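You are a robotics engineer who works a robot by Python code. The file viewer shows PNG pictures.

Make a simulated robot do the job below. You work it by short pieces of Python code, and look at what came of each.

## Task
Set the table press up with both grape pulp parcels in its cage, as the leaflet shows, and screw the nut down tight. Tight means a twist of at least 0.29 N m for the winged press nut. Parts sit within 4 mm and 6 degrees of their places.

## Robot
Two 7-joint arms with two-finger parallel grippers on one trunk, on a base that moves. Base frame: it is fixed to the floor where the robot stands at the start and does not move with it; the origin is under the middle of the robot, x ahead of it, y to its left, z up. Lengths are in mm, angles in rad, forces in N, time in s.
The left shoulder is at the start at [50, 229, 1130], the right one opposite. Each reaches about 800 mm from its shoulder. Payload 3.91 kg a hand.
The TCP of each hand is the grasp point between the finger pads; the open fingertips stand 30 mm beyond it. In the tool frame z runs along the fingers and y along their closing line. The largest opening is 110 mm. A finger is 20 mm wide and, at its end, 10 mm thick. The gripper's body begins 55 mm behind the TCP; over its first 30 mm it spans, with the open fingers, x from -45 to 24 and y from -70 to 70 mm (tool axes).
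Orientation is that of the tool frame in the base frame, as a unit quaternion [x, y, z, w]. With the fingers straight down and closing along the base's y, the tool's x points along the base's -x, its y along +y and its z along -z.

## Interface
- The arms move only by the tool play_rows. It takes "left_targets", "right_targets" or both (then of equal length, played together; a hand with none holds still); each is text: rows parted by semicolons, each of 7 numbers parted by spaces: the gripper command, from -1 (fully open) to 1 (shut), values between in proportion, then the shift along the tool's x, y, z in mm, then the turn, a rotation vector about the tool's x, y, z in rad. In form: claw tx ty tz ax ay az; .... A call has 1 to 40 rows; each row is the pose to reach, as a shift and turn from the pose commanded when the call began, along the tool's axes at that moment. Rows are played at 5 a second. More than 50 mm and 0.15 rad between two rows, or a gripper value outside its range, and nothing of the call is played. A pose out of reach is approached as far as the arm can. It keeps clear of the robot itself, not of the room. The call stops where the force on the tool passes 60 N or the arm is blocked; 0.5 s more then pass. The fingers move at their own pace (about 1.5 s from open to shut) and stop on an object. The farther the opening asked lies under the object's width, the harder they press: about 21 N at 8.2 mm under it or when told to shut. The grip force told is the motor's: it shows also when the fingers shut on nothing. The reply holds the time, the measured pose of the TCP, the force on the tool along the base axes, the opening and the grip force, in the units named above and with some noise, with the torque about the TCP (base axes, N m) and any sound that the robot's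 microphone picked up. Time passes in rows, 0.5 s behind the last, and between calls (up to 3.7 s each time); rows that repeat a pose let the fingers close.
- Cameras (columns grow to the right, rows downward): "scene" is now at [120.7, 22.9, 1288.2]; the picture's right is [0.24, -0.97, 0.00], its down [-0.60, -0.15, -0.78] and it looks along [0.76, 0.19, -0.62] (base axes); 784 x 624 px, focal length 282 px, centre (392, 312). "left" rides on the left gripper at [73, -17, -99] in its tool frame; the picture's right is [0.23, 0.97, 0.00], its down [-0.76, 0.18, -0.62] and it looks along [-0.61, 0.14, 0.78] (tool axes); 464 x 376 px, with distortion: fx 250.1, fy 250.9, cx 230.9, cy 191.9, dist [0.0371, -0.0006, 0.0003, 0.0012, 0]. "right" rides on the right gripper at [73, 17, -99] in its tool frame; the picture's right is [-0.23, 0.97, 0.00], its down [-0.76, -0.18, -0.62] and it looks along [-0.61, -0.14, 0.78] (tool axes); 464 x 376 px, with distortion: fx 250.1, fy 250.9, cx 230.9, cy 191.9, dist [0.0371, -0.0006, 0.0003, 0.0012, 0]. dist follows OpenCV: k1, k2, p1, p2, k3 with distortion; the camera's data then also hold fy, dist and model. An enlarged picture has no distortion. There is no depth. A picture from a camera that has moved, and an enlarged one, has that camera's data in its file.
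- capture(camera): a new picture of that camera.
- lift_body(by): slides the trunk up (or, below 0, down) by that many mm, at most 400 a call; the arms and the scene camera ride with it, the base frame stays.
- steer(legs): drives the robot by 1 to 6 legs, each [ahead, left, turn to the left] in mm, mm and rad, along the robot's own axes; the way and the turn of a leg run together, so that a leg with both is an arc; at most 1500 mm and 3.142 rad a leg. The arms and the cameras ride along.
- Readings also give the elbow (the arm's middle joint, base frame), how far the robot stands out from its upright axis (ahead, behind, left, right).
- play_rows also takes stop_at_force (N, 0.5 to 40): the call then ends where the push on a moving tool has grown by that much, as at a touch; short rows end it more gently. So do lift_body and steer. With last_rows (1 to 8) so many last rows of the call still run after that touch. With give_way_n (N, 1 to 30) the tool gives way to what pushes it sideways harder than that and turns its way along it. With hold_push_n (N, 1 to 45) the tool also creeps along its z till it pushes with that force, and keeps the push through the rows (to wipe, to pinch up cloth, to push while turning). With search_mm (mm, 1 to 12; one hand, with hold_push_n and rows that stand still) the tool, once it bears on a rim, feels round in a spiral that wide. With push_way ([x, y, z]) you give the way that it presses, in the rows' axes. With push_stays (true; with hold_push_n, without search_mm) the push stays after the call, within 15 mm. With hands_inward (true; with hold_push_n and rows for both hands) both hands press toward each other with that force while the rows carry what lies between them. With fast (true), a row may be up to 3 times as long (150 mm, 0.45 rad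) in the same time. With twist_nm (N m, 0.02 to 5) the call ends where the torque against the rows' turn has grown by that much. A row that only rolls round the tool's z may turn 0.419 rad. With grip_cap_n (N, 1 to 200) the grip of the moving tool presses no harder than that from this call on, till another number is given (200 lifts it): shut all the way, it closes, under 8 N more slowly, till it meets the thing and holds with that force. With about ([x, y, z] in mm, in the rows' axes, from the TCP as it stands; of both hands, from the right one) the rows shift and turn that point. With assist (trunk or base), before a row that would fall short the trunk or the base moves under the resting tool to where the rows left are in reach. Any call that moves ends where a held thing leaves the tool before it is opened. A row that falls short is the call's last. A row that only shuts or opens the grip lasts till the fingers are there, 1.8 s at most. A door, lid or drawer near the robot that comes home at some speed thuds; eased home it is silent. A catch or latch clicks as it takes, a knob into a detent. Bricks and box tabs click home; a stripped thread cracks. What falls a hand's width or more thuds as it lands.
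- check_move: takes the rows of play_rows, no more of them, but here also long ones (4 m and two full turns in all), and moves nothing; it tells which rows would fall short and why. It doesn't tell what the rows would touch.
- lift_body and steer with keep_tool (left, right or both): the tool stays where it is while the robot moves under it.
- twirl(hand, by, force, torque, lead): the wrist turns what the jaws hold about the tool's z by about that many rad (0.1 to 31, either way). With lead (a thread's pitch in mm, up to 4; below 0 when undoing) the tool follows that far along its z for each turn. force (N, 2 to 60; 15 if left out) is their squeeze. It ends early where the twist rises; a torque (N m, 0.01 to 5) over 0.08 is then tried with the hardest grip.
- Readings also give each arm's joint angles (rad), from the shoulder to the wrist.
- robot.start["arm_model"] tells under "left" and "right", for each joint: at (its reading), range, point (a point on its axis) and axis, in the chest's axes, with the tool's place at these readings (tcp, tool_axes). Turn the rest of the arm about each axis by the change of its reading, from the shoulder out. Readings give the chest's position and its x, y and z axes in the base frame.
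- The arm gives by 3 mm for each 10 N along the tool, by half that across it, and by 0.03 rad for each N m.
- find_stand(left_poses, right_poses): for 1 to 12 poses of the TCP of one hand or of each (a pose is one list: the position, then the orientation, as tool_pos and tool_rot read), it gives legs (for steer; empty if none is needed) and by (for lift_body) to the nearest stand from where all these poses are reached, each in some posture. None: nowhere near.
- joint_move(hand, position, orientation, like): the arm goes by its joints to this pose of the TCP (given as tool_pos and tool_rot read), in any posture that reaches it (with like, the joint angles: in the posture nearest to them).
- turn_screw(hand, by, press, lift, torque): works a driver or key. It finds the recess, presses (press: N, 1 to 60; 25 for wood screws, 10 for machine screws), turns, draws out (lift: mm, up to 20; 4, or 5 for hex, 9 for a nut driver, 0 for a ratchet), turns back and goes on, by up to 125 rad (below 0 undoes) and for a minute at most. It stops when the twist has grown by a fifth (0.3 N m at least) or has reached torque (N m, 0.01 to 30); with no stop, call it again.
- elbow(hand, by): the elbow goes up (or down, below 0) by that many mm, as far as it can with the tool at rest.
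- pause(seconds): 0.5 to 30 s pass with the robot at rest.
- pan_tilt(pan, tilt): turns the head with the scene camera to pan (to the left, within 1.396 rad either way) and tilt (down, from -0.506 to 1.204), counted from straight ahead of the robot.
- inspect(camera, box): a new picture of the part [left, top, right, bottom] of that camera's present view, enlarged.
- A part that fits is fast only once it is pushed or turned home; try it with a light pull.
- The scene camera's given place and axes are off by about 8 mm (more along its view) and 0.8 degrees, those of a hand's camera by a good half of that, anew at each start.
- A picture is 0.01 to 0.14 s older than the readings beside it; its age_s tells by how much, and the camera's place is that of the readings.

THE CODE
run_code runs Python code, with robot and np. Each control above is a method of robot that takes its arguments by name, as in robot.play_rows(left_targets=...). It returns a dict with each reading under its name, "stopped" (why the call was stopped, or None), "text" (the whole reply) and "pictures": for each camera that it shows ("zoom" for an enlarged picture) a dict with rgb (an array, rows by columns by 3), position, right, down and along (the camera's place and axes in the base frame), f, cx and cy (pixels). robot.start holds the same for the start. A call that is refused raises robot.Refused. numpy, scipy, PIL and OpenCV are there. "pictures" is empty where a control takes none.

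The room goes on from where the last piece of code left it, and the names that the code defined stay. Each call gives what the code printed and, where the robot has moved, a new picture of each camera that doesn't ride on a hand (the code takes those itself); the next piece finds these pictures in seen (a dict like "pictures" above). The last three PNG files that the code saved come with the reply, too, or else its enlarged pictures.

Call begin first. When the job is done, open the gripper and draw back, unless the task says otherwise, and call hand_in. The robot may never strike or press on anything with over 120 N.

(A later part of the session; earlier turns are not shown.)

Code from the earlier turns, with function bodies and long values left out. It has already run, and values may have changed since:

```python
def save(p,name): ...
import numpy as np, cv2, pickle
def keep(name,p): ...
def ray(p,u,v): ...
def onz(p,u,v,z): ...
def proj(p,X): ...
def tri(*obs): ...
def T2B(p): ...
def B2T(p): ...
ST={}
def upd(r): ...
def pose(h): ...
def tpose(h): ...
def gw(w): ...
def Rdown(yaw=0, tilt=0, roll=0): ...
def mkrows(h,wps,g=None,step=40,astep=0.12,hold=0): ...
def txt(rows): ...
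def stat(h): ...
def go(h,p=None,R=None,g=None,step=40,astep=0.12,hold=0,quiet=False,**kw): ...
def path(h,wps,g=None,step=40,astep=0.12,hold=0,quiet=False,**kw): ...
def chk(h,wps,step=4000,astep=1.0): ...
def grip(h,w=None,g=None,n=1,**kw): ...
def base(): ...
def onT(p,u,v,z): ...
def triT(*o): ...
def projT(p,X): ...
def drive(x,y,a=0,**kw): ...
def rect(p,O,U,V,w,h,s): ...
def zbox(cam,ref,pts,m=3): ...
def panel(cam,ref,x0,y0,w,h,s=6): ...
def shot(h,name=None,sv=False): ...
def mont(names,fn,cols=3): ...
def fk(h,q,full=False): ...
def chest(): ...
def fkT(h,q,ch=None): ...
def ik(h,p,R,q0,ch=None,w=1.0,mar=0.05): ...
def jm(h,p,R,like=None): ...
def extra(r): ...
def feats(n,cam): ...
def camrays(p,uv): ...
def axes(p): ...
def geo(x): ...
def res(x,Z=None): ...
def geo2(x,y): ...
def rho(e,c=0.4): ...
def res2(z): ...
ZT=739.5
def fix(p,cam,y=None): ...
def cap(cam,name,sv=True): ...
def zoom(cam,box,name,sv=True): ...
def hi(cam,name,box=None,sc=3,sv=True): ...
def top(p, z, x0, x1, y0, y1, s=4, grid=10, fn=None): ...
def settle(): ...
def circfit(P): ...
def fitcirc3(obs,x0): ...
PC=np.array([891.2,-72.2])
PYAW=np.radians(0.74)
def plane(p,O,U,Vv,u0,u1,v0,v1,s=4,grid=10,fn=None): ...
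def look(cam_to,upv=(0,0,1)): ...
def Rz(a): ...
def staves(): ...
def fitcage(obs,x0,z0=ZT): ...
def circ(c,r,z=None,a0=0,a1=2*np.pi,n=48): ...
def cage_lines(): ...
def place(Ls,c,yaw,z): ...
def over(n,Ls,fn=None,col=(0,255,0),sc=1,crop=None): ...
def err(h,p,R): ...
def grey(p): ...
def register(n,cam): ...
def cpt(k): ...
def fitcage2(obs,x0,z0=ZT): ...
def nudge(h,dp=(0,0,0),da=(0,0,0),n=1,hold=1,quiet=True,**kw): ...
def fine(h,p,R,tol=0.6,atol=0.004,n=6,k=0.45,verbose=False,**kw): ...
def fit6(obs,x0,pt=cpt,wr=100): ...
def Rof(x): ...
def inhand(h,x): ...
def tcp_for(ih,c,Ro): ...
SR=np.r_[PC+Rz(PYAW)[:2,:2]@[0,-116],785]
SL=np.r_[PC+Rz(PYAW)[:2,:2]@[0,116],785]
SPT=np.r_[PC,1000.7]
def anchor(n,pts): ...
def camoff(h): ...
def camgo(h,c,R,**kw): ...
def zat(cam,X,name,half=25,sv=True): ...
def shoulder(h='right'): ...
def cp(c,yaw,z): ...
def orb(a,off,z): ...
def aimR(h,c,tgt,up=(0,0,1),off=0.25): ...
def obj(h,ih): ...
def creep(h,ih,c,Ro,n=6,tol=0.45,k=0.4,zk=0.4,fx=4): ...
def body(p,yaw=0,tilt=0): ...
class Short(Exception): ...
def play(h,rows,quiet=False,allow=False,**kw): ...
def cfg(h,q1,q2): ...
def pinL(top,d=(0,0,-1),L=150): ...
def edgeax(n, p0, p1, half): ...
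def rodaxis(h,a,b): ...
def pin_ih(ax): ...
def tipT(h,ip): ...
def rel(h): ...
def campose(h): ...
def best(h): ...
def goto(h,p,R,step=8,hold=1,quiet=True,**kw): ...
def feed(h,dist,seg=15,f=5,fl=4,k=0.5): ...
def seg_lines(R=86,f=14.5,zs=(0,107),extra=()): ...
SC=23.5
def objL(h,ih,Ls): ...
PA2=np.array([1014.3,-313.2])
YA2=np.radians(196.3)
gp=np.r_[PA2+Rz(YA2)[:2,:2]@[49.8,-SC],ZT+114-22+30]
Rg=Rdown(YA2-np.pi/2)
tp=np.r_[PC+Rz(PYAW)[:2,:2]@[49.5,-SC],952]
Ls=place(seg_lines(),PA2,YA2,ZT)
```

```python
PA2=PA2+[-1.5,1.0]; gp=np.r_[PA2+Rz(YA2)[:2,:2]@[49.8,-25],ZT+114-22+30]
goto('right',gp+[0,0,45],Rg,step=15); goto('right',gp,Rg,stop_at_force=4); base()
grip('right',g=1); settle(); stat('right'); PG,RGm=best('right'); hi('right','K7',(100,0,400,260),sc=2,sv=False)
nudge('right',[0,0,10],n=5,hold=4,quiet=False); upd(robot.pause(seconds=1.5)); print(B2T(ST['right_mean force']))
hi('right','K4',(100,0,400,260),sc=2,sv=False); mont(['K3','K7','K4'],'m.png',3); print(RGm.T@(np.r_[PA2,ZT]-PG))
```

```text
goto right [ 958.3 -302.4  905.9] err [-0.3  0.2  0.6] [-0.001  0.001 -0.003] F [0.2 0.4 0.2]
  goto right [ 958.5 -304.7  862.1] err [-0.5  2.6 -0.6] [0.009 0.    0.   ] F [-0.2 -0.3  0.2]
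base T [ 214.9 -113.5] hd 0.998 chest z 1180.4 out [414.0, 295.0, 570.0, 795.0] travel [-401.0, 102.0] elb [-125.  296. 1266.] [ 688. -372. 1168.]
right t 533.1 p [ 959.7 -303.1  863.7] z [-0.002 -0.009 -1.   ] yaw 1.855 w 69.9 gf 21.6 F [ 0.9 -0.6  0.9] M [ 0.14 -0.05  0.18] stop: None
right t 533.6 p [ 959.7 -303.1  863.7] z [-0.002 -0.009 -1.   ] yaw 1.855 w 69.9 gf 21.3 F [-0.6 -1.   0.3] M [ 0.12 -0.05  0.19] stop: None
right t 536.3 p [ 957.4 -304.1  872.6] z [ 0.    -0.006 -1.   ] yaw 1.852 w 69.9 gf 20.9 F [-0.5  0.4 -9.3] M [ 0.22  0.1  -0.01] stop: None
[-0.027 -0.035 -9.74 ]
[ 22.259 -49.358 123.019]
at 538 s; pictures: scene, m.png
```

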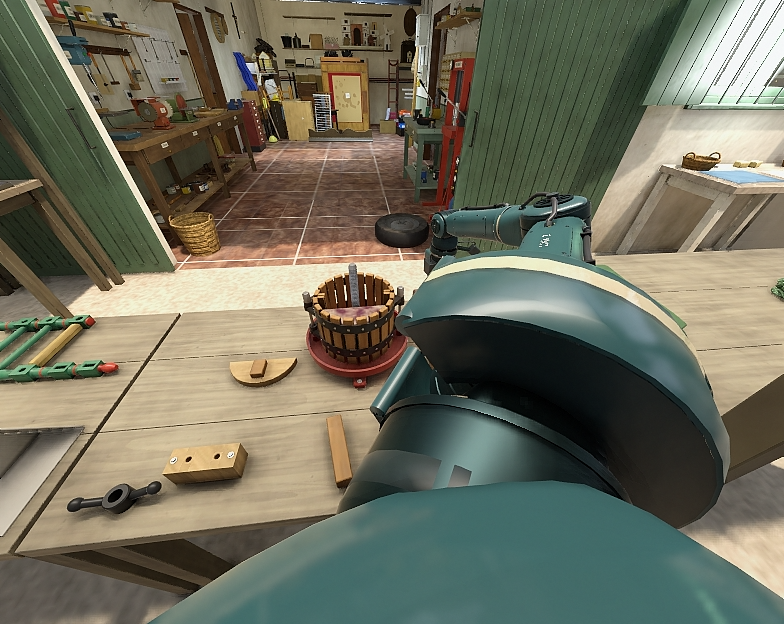

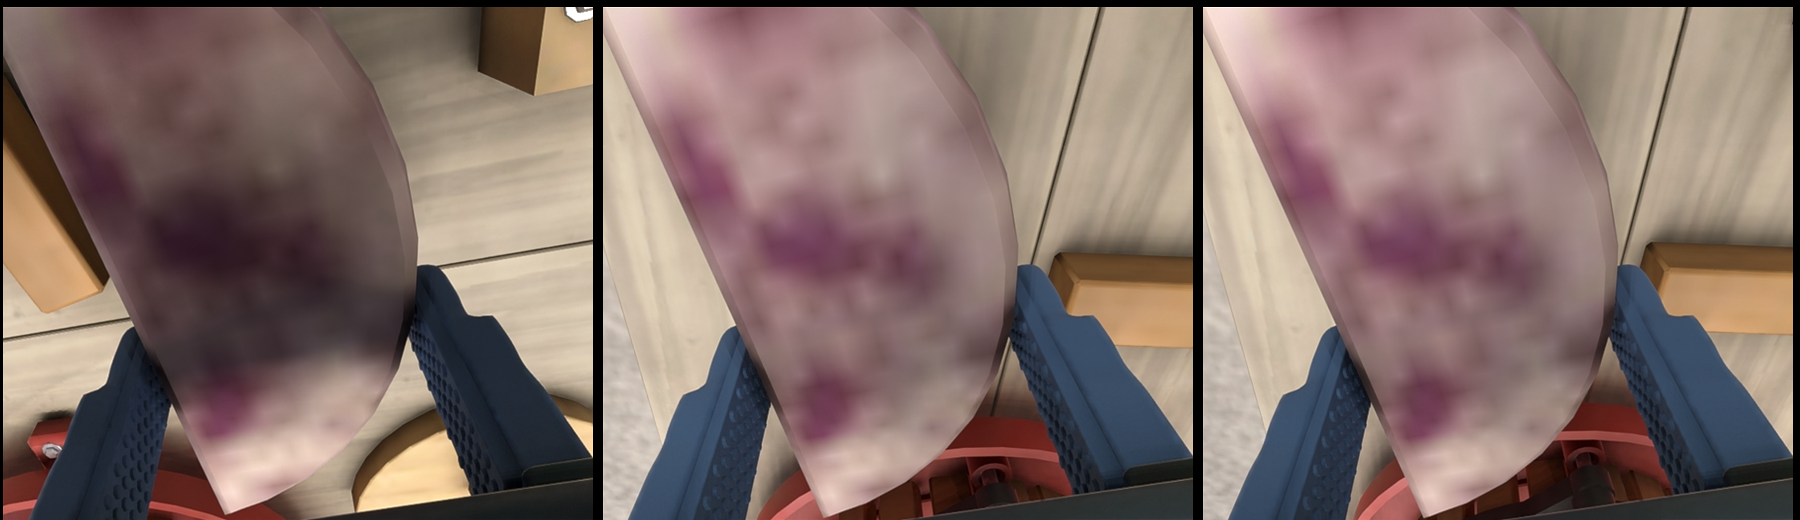

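```python
IB=(np.array([23.3,-49.3,123.0]),RGm.T@Rz(YA2))
nudge('right',[0,0,203],n=16,hold=0)
path('right',[([965,-290,1076],Rdown(0.2))],step=12,astep=0.07)
p,R=tcp_for(IB,[*(PC+Rz(PYAW)[:2,:2]@[18,-1]),952],Rz(PYAW)); print(p)
path('right',[([965,-270,1076],R)],step=12,astep=0.07); go('right',p,R,step=12,hold=1)
p,R=tcp_for(IB,[*(PC+Rz(PYAW)[:2,:2]@[0.5,-0.7]),932],Rz(PYAW)); goto('right',p+[4,0,12],R,step=8); goto('right',p,R,step=3,stop_at_force=3); base()
hi('right','K4',(100,0,400,260),sc=2,sv=False); hi('scene','K5',(290,200,430,350),sc=4,sv=False)
Ls=objL('right',IB,seg_lines())
mont([over('K4',Ls),over('K5',Ls)],'m.png',2); stat('right')
```

```text
right t 547.3 p [ 961.9 -290.8 1075.7] z [ 0.004  0.    -1.   ] yaw 0.206 w 69.9 gf 20.9 F [ -0.1   0.1 -10. ] M [ 0.1  -0.17  0.02] stop: None
[ 958.206  -96.69  1075.041]
right t 552.9 p [ 967.5 -268.4 1077.1] z [ 0.001  0.006 -1.   ] yaw -1.558 w 69.9 gf 20.7 F [-0.1  0.1 -9.4] M [-0.22 -0.04  0.01] stop: None
right t 557.2 p [ 958.3  -96.8 1071.7] z [ 0.002  0.007 -1.   ] yaw -1.560 w 69.9 gf 21.7 F [ 0.7  1.  -9.8] M [-0.23 -0.07 -0.03] stop: None
  goto right [ 945.3  -97.8 1068.9] err [-0.6  1.2 -1.9] [ 0.    -0.003  0.002] F [ 0.5  0.2 -9.8]
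  goto right [ 939.8  -95.6 1055.2] err [ 0.9 -1.  -0.2] [-0.002  0.006  0.003] F [  0.5  -0.3 -10.2]
base T [ 214.9 -113.5] hd 0.998 chest z 1181.9 out [503.0, 295.0, 569.0, 661.0] travel [-403.0, 100.0] elb [-124.  296. 1268.] [ 726. -300. 1186.]
right t 559.3 p [ 940.2  -95.  1055.5] z [ 0.011  0.012 -1.   ] yaw -1.561 w 69.9 gf 20.9 F [  0.5  -0.3 -10.2] M [-0.22 -0.05  0.  ] stop: None
at 559 s; pictures: scene, m.png
```

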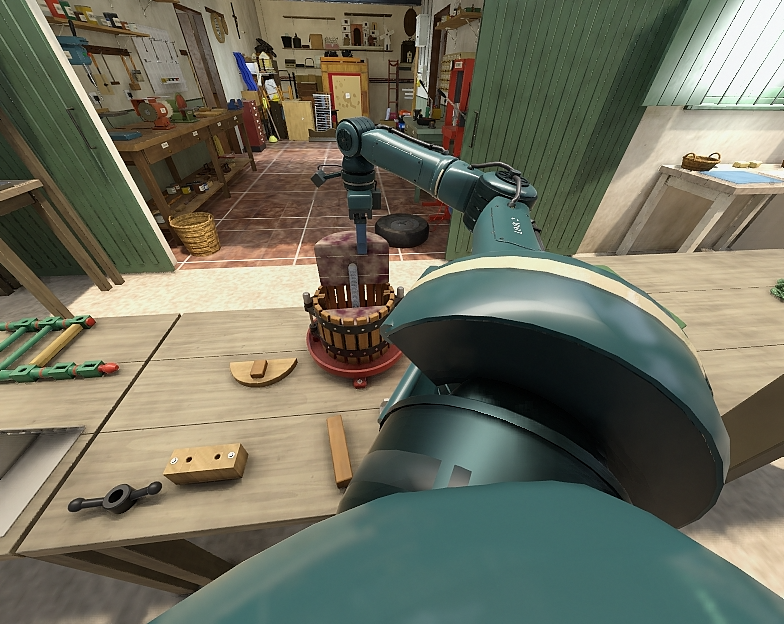

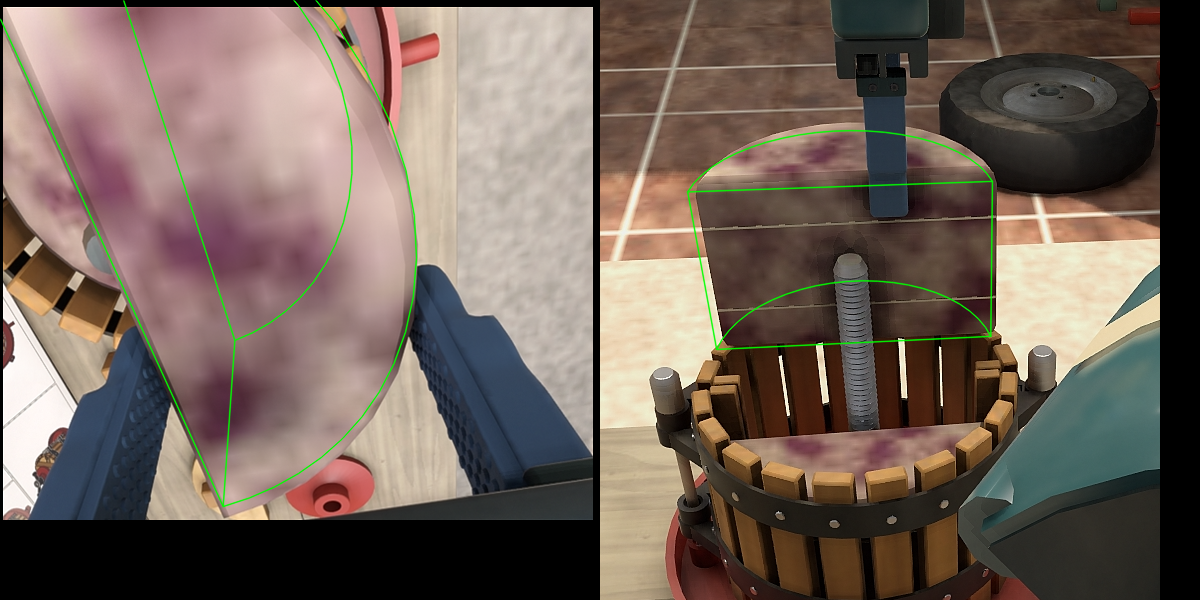

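```python
nudge('right',[0.3,-1.2,0],hold=1)
ok=feed('right',96,seg=12,f=4)
print(best('right')[0]); base(); hi('right','K4',(60,0,400,260),sc=2,sv=False); hi('scene','K5',(290,220,430,370),sc=4,sv=False); mont(['K4','K5'],'m.png',2)
```

```text
12 [ 940.6  -98.3 1043.3] [ 0.6 -0.  -9.9] [-0.22 -0.03  0.  ]
right t 562.5 p [ 939.8  -97.9 1039.1] z [ 0.008  0.012 -1.   ] yaw -1.567 w 69.9 gf 20.6 F [-0.9  1.2 -7.8] M [-0.07  0.08 -0.11] stop: stopped in row 4 (right hand): the force on the tool changed by as much as was asked; the commanded pose now lies on the row's line, as far along as the tool got
  >> stopped in row 4 (right hand): the force on the tool changed by as much as was asked; the commanded pose now lies on the row's line, as far along as the tool got
24 [ 939.8  -97.9 1039.1] [-0.9  1.2 -7.8] [-0.07  0.08 -0.11]
[ 939.432  -98.015 1038.937]
base T [ 214.9 -113.5] hd 0.998 chest z 1181.8 out [501.0, 295.0, 570.0, 662.0] travel [-403.0, 100.0] elb [-124.  296. 1268.] [ 724. -308. 1184.]
at 562 s; pictures: scene, m.png
```

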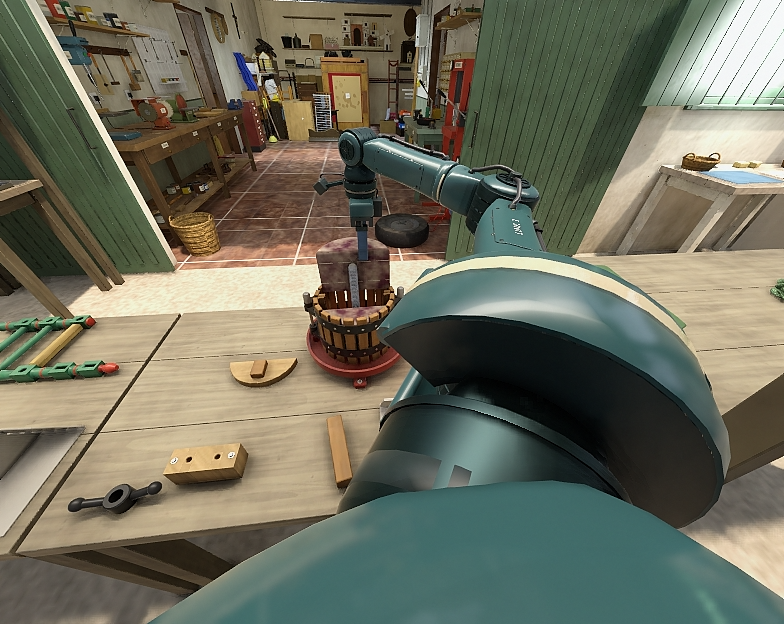

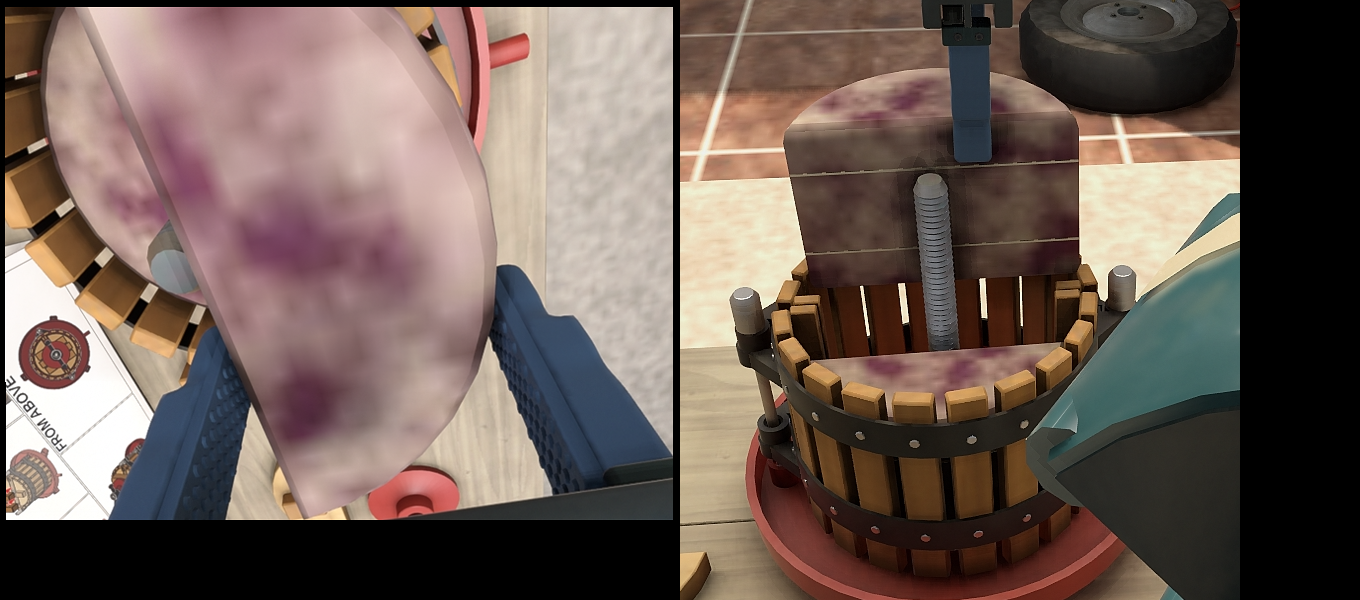

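```python
nudge('right',[0,0,3],hold=0); nudge('right',[-1.3,1.8,0],hold=1)
ok=feed('right',84,seg=12,f=4)
print(best('right')[0]); base(); hi('right','K4',(60,0,400,260),sc=2,sv=False); hi('scene','K5',(290,220,430,370),sc=4,sv=False); mont(['K4','K5'],'m.png',2)
```

```text
12 [ 938.8  -95.9 1032.2] [-0.7  2.2 -9.6] [ 0.02  0.03 -0.07]
24 [ 939.7  -96.  1019.2] [ 0.   0.1 -9.8] [-0.22 -0.03 -0.02]
36 [ 939.3  -94.2 1007. ] [-0.1 -0.1 -9.3] [-0.23 -0.05  0.01]
48 [940.4 -94.2 995.8] [-0.6  0.  -9.7] [-0.2   0.11 -0.01]
60 [938.7 -94.2 982.6] [ 0.2 -0.4 -9.7] [-0.2  -0.02 -0.01]
72 [938.8 -94.1 969.6] [ 0.1  0.3 -9.6] [-0.21 -0.05 -0.02]
84 [939.9 -93.6 958.2] [-0.4  0.6 -9.9] [-0.13  0.06  0.02]
[939.619 -94.824 957.67 ]
base T [ 214.9 -113.5] hd 0.998 chest z 1181.9 out [503.0, 295.0, 570.0, 660.0] travel [-403.0, 100.0] elb [-124.  296. 1268.] [ 725. -305. 1174.]
at 574 s; pictures: scene, m.png
```

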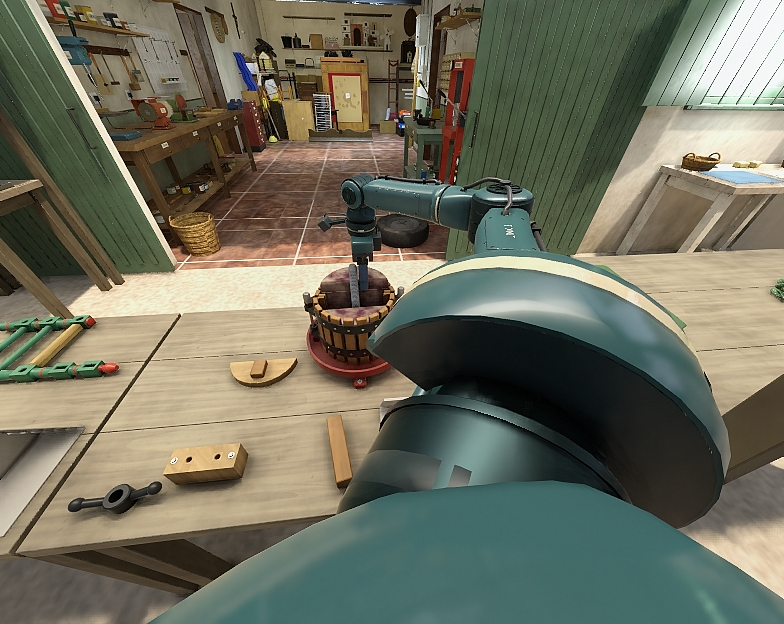

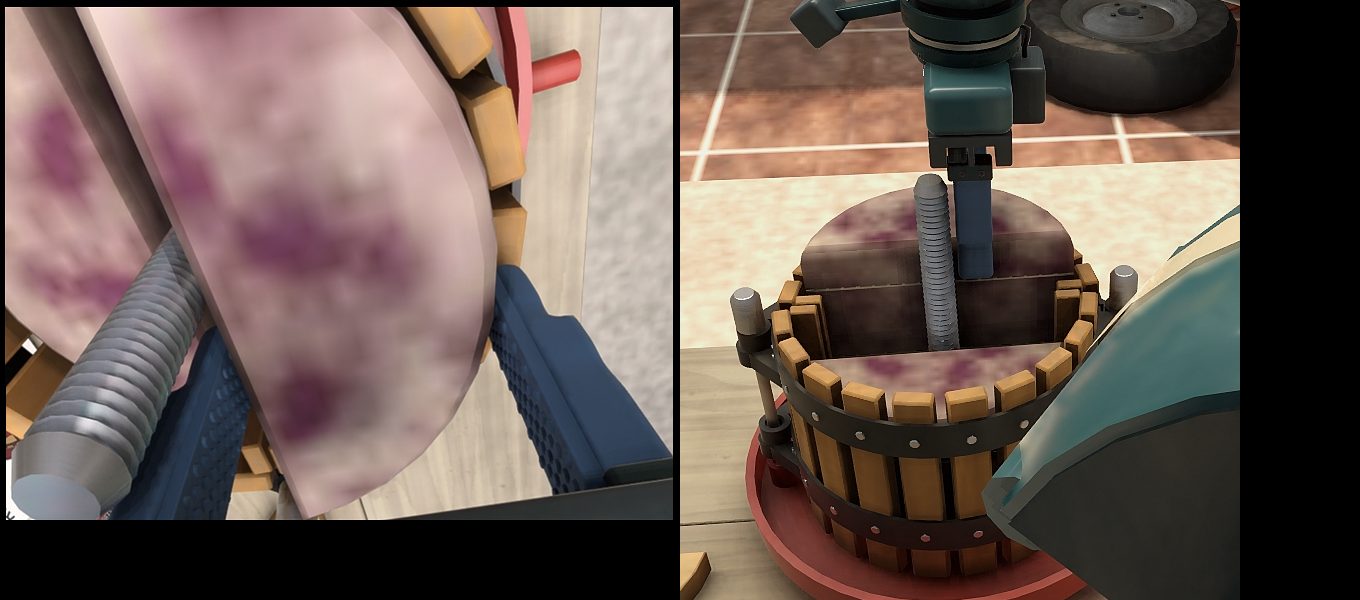

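```python
feed('right',5,seg=2.5,f=3)
r=grip('right',79)
nudge('right',[0,-2,0],hold=0); nudge('right',[0,0,125],n=8,quiet=False)
go('right',[900,-120,1095],Rdown(-0.3),g=-1)
camgo('right',[860,-72,1240],Rdown(0.25,-0.3),hold=2); hi('right','K6',(100,20,370,240),sc=3,sv=False)
a=np.radians(0); Ls=place(seg_lines(zs=(107,107)),PC,PYAW,774)+place(seg_lines(zs=(107,107)),PC,PYAW+np.pi,774)+[circ([*SR[:2],932],6),circ([*SL[:2],932],6),circ(SPT,7)]
over('K6',Ls,'a.png');
```

```text
2 [939.1 -96.  957. ] [-0.5  0.3 -9.7] [-0.13 -0.   -0.01]
5 [939.4 -94.7 953.5] [  0.2   0.3 -10.4] [-0.22 -0.06  0.03]
right t 577.3 p [939.8 -95.2 953. ] z [ 0.011  0.009 -1.   ] yaw -1.561 w 78.8 gf 0.0 F [-0.2  0.5  0.4] M [-0.01  0.01 -0.02] stop: None
right t 579.9 p [ 939.5  -98.1 1079. ] z [ 0.012  0.01  -1.   ] yaw -1.561 w 78.8 gf 0.0 F [ 0.3 -0.4 -1. ] M [-0.01  0.    0.  ] stop: None
right t 582.6 p [ 900.4 -119.7 1094.5] z [-0.    -0.002 -1.   ] yaw -0.299 w 110.1 gf 0.1 F [0.2 0.8 0. ] M [-0.01 -0.04  0.01] stop: None
right t 584.4 p [ 906.6  -73.5 1126.8] z [-0.287 -0.067 -0.956] yaw 0.249 w 110.1 gf 0.0 F [-0.5 -0.1 -0.7] M [-0.01  0.    0.01] stop: None
at 584 s; pictures: scene, a.png
```

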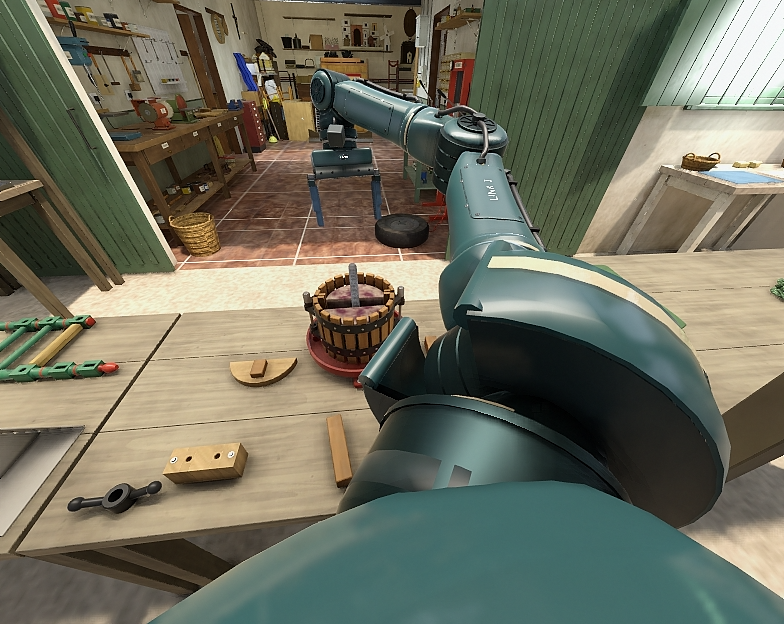

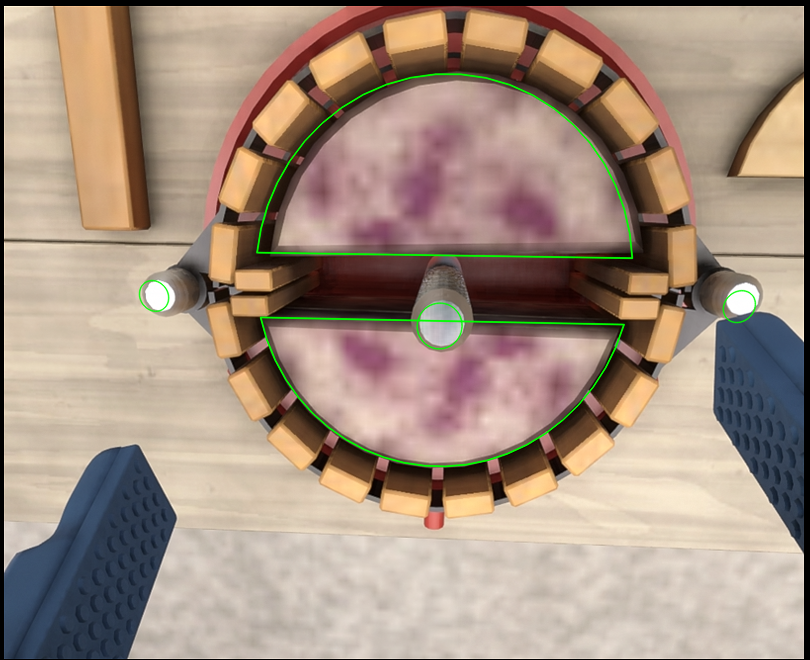

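```python
hi('right','K6',(165,30,335,185),sc=6,sv=False)
top('K6',881,790,995,-185,40,s=5,fn='a.png');
```

```text
at 584 s; pictures: a.png
```

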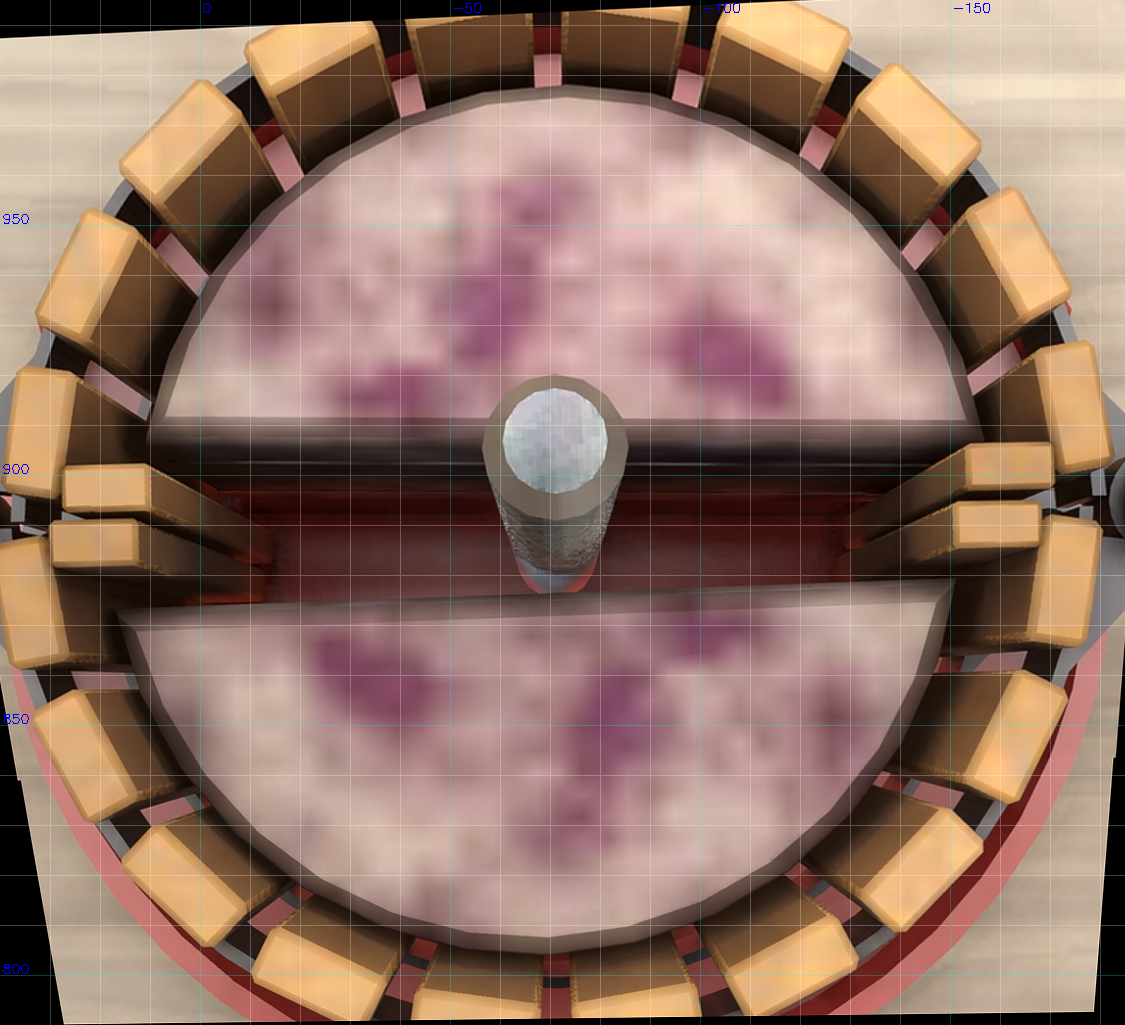

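```python
Rb=Rdown(PYAW)
go('right',[815,-69,1060],Rb,g=gw(50),step=20,hold=1)
goto('right',[828,-69,960],Rb,step=12); goto('right',[829,-69,926],Rb,step=5,stop_at_force=3)
nudge('right',[0,0,-14],n=10,stop_at_force=3,quiet=False); print(best('right')[0]); base()
hi('right','K7',(100,0,400,200),sc=3)
```

```text
right t 586.0 p [ 814.8  -69.3 1061. ] z [ 0.004  0.002 -1.   ] yaw 0.017 w 49.5 gf 0.0 F [-0.6  0.2  0.4] M [0.02 0.01 0.  ] stop: None
  goto right [828.7 -69.5 957.4] err [-0.7  0.5  2.6] [ 0.001 -0.003  0.002] F [-0.4  1.1 -0.1]
  goto right [829.1 -67.9 926.1] err [-0.1 -1.1 -0.1] [ 0.    -0.001  0.002] F [-0.6  0.5 -0.5]
right t 591.8 p [828.2 -66.7 920.9] z [-0.002  0.    -1.   ] yaw 0.011 w 49.4 gf 0.2 F [-0.5 -0.  -0.1] M [0.01 0.02 0.  ] stop: stopped in row 6 (right hand): the force on the tool changed by as much as was asked; the commanded pose now lies on the row's line, as far along as the tool got
  >> stopped in row 6 (right hand): the force on the tool changed by as much as was asked; the commanded pose now lies on the row's line, as far along as the tool got
[828.48  -67.806 920.911]
base T [ 214.9 -113.6] hd 0.998 chest z 1180.9 out [431.0, 295.0, 570.0, 592.0] travel [-401.0, 102.0] elb [-127.  295. 1265.] [ 711. -334. 1181.]
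at 592 s; pictures: scene, K7.png
```

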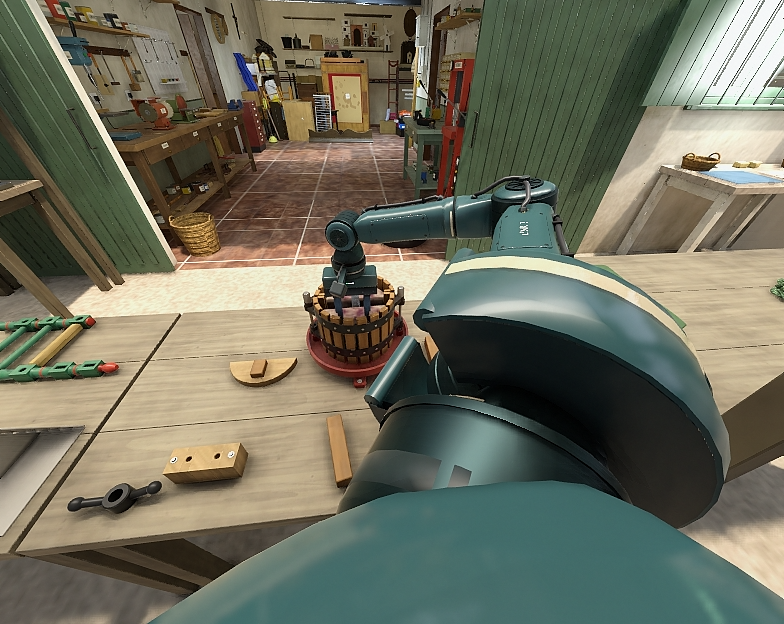

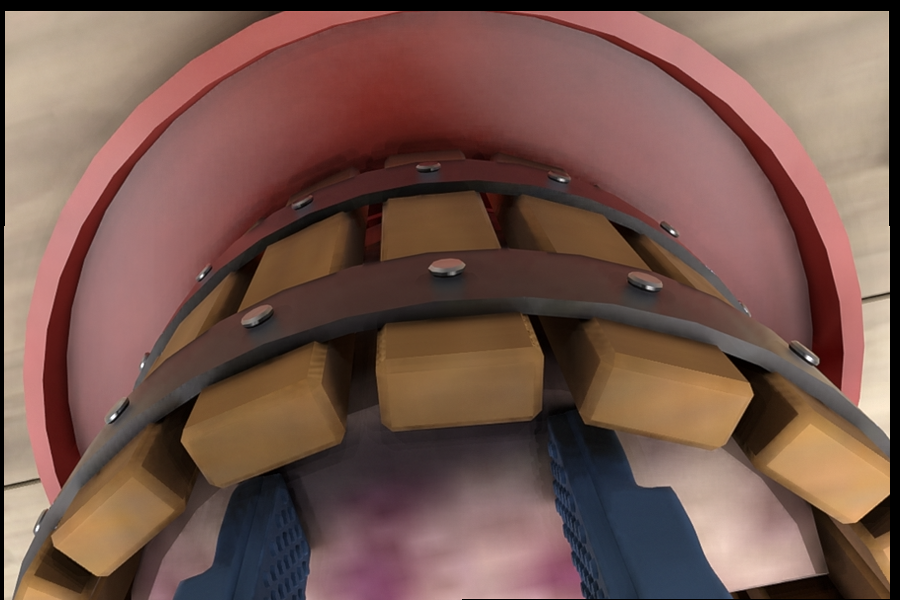

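```python
def mf(h): return B2T(ST[h+'_mean force']).round(1)
for i in range(8):
    nudge('right',[0,0,-1.0],hold=3); print(best('right')[0].round(1),mf('right'))
    if mf('right')[2]>12: break
y0=best('right')[0][1]
for i in range(7):
    nudge('right',[0,-1.0,0],hold=3); p=best('right')[0]; print(p.round(1),mf('right'))
    if y0-p[1]>3.2: break
hi('right','K8',(100,0,400,200),sc=3)
```

```text
[829.7 -68.8 920.3] [-0.4 -0.1  2.3]
[829.5 -68.9 920.2] [ 0.2 -0.8  4.8]
[829.8 -68.8 920.5] [-0.1 -1.4  7.2]
[829.7 -68.8 920.4] [ 0.5 -2.   8.9]
[829.8 -68.7 920.5] [ 0.1 -2.7 11. ]
[829.4 -69.1 920.4] [ 2.1 -3.6 13.2]
[829.3 -68.9 920.5] [ 2.2 -1.4 12.4]
[829.3 -68.9 920.6] [ 0.6 -0.4 12.2]
[829.3 -68.8 920.6] [0.6 2.  9.8]
[829.2 -69.3 920.5] [0.7 3.5 9.4]
[828.9 -69.9 920.7] [1.  5.1 8.9]
[828.7 -70.2 920.7] [1.  6.1 8.7]
[828.6 -71.4 921.3] [-0.9  6.9  8.9]
at 603 s; pictures: scene, K8.png
```

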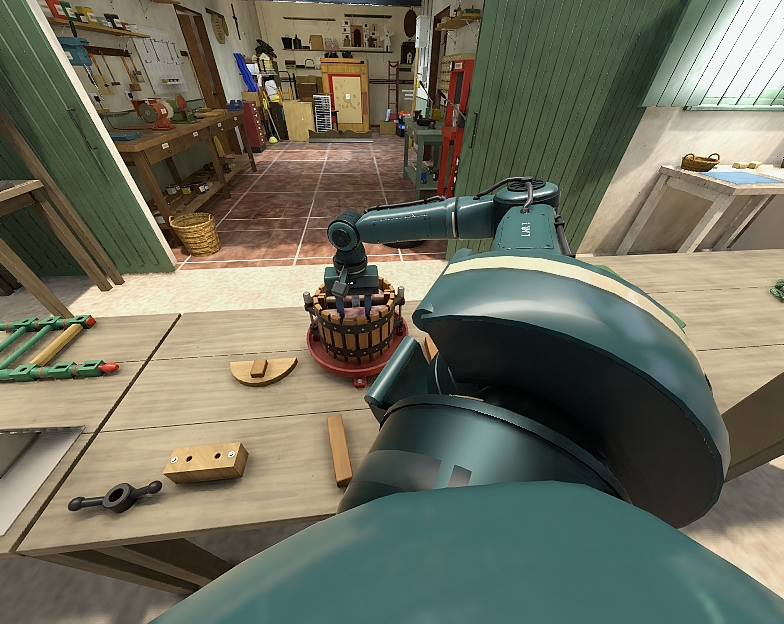

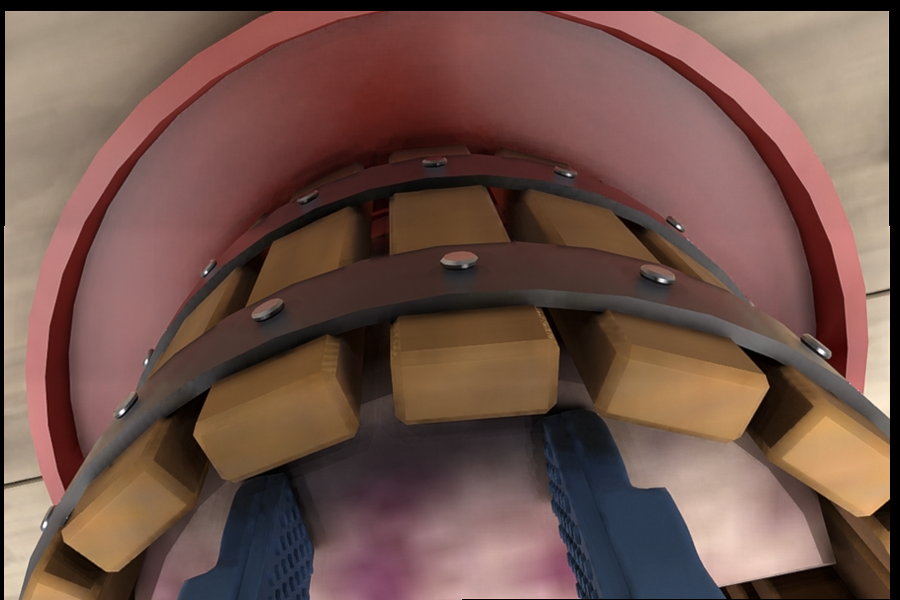

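```python
nudge('right',[0,4,0],n=2,hold=2)
for i in range(10):
    nudge('right',[0,0,-1.5],hold=3); 
    if mf('right')[2]>26: break
print(best('right')[0].round(1),mf('right')); hi('right','K7',(250,80,430,230),sc=4,sv=False)
y0=best('right')[0][1]
for i in range(14):
    F=mf('right'); nudge('right',[0,-1.2,np.clip((F[2]-28)*0.2,-1,1)],hold=3); p=best('right')[0]; print(p.round(1),mf('right'),ST['right_grip_width'])
    if y0-p[1]>4.5 or abs(mf('right')[1])>24: break
hi('right','K8',(250,80,430,230),sc=4,sv=False); mont(['K7','K8'],'m.png',2)
```

```text
[829.3 -70.  920.5] [ 0.2 -4.5 26.9]
[829.3 -70.  920.6] [ 0.2 -2.6 26.6] 49.4
[829.4 -70.  920.6] [ 0.3  0.1 26.3] 49.4
[829.2 -70.  920.7] [ 0.9  2.2 25.1] 49.4
[829.3 -70.6 920.7] [ 1.6  4.8 24.6] 49.4
[829.2 -70.8 920.9] [ 1.2  8.1 25.9] 48.8
[829.  -70.7 920.3] [-0.6 10.  26.8] 47.4
[828.7 -71.  920.4] [-1.3 11.7 26.9] 47.0
[828.4 -71.4 920.4] [-0.9 12.7 26.8] 46.6
[828.1 -72.8 920.9] [-1.2 12.2 28.5] 46.5
[827.7 -73.5 921.3] [-3.6 14.9 27.7] 46.5
[827.7 -74.2 921.4] [-3.9 15.9 28.1] 46.5
[827.4 -74.6 921.4] [-3.3 16.9 29. ] 46.5
at 620 s; pictures: scene, m.png
```

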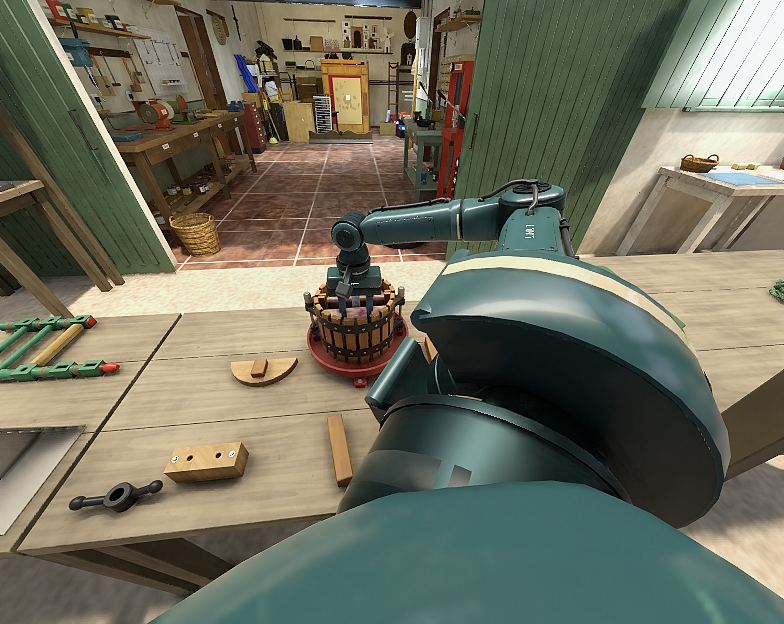

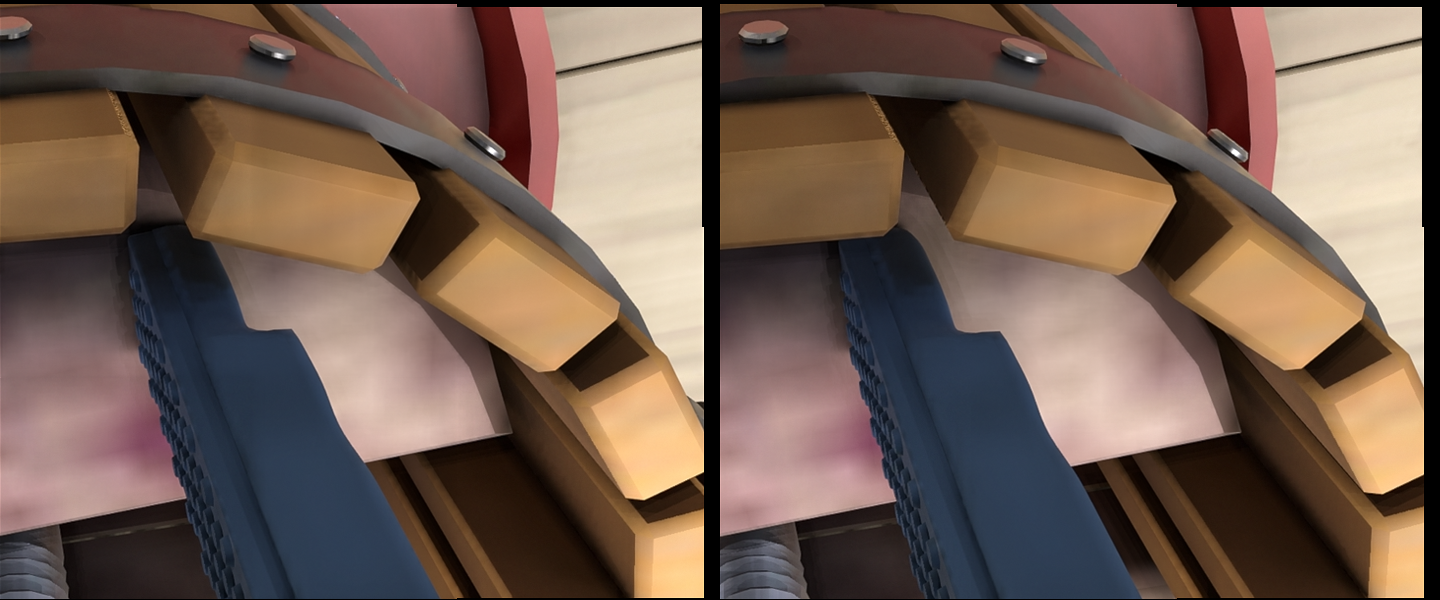

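```python
nudge('right',[0,5,10],n=5,hold=2); print(mf('right'))
nudge('right',[-2,0,130],n=10)
go('right',[830,-72,1100],Rdown(0.25,-0.1),g=-1)
camgo('right',[860,-72,1240],Rdown(0.25,-0.3),hold=2); hi('right','K6',(165,30,335,185),sc=6,sv=False)
top('K6',881,790,995,-185,40,s=5,fn='a.png');
```

```text
[ 1.9 -3.1 12.1]
right t 624.5 p [ 831.4  -74.3 1101.8] z [-0.099 -0.027 -0.995] yaw 0.251 w 110.1 gf 0.0 F [-0.7 -0.4 -0.5] M [-0.    0.03 -0.02] stop: None
right t 625.7 p [ 904.6  -73.8 1123.9] z [-0.287 -0.076 -0.955] yaw 0.252 w 110.1 gf 0.1 F [ 0.5 -1.2 -0.5] M [ 0.02 -0.01 -0.01] stop: None
at 626 s; pictures: scene, a.png
```

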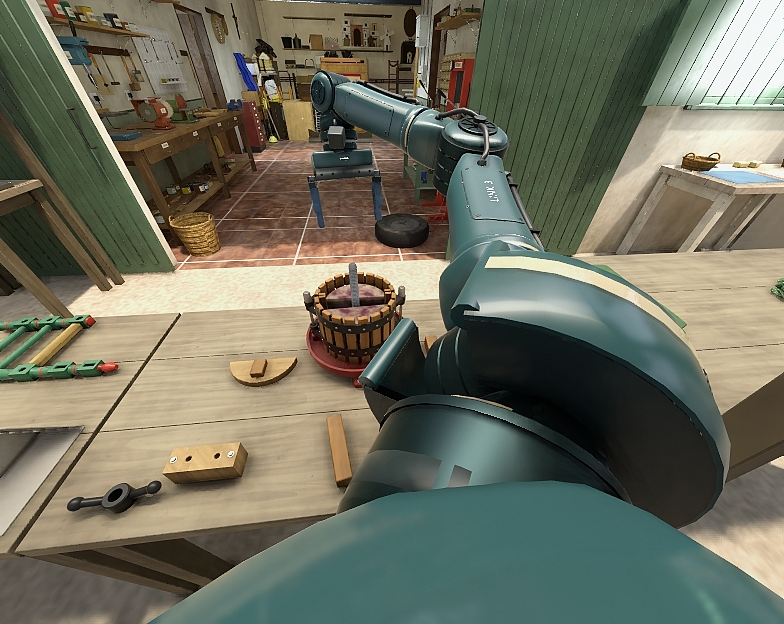

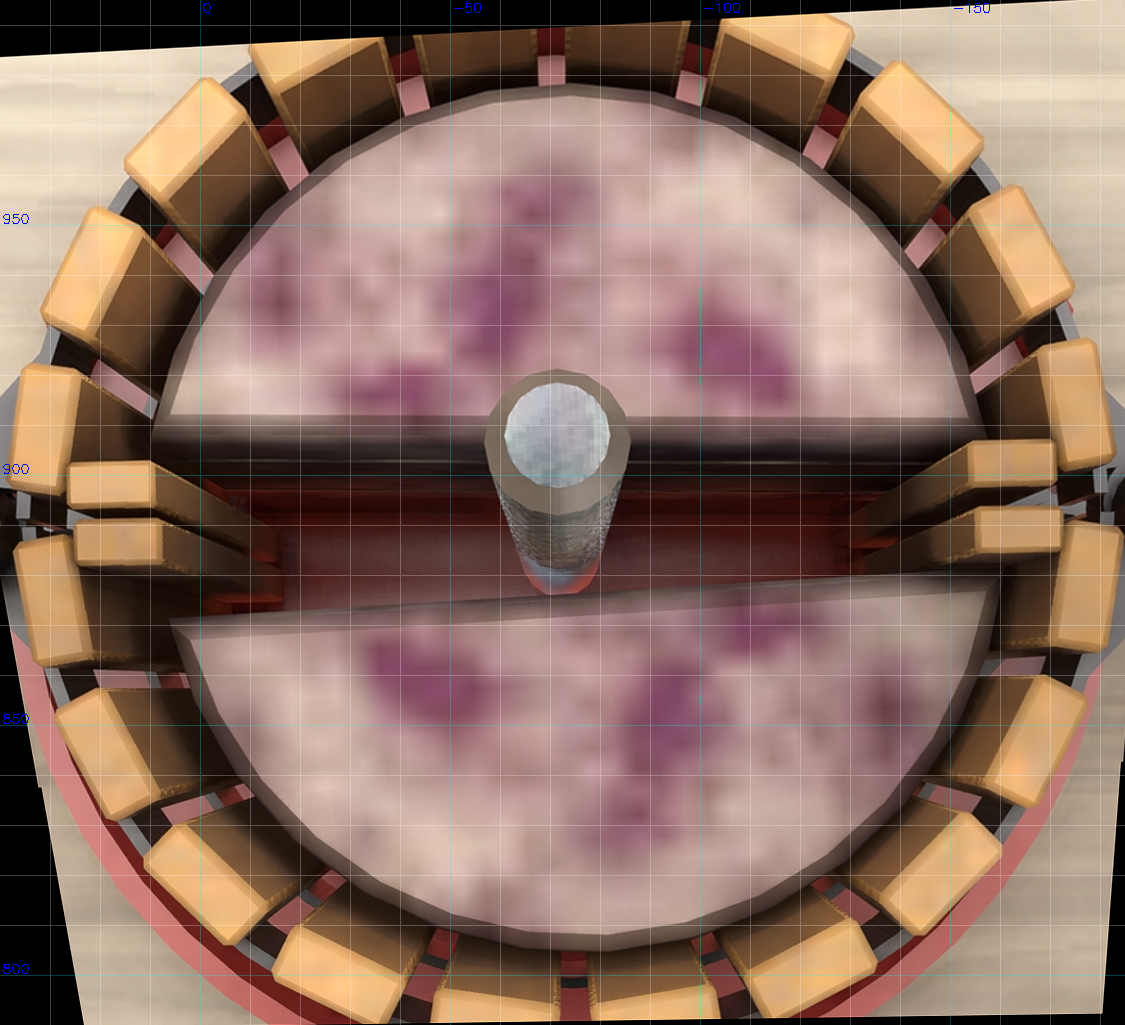

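```python
hi('scene','K5',(290,255,420,395),sc=6)
go('right',[870,60,1080],Rdown(-1.0,-0.1),hold=2); hi('right','K7',(100,40,400,260),sc=4)
go('right',[880,-190,1080],Rdown(1.3,-0.1),step=25,hold=2); hi('right','K8',(100,40,400,260),sc=4)
```

```text
right t 628.6 p [ 871.9   61.8 1078.3] z [-0.046  0.089 -0.995] yaw -1.007 w 110.1 gf 0.0 F [ 0.3  0.1 -0.1] M [-0.01  0.04 -0.03] stop: None
right t 633.1 p [ 882.7 -192.2 1082. ] z [-0.032 -0.104 -0.994] yaw 1.305 w 110.1 gf 0.1 F [-0.4 -0.1 -0.8] M [-0.01  0.01 -0.01] stop: None
at 633 s; pictures: scene, K5.png, K7.png, K8.png
```

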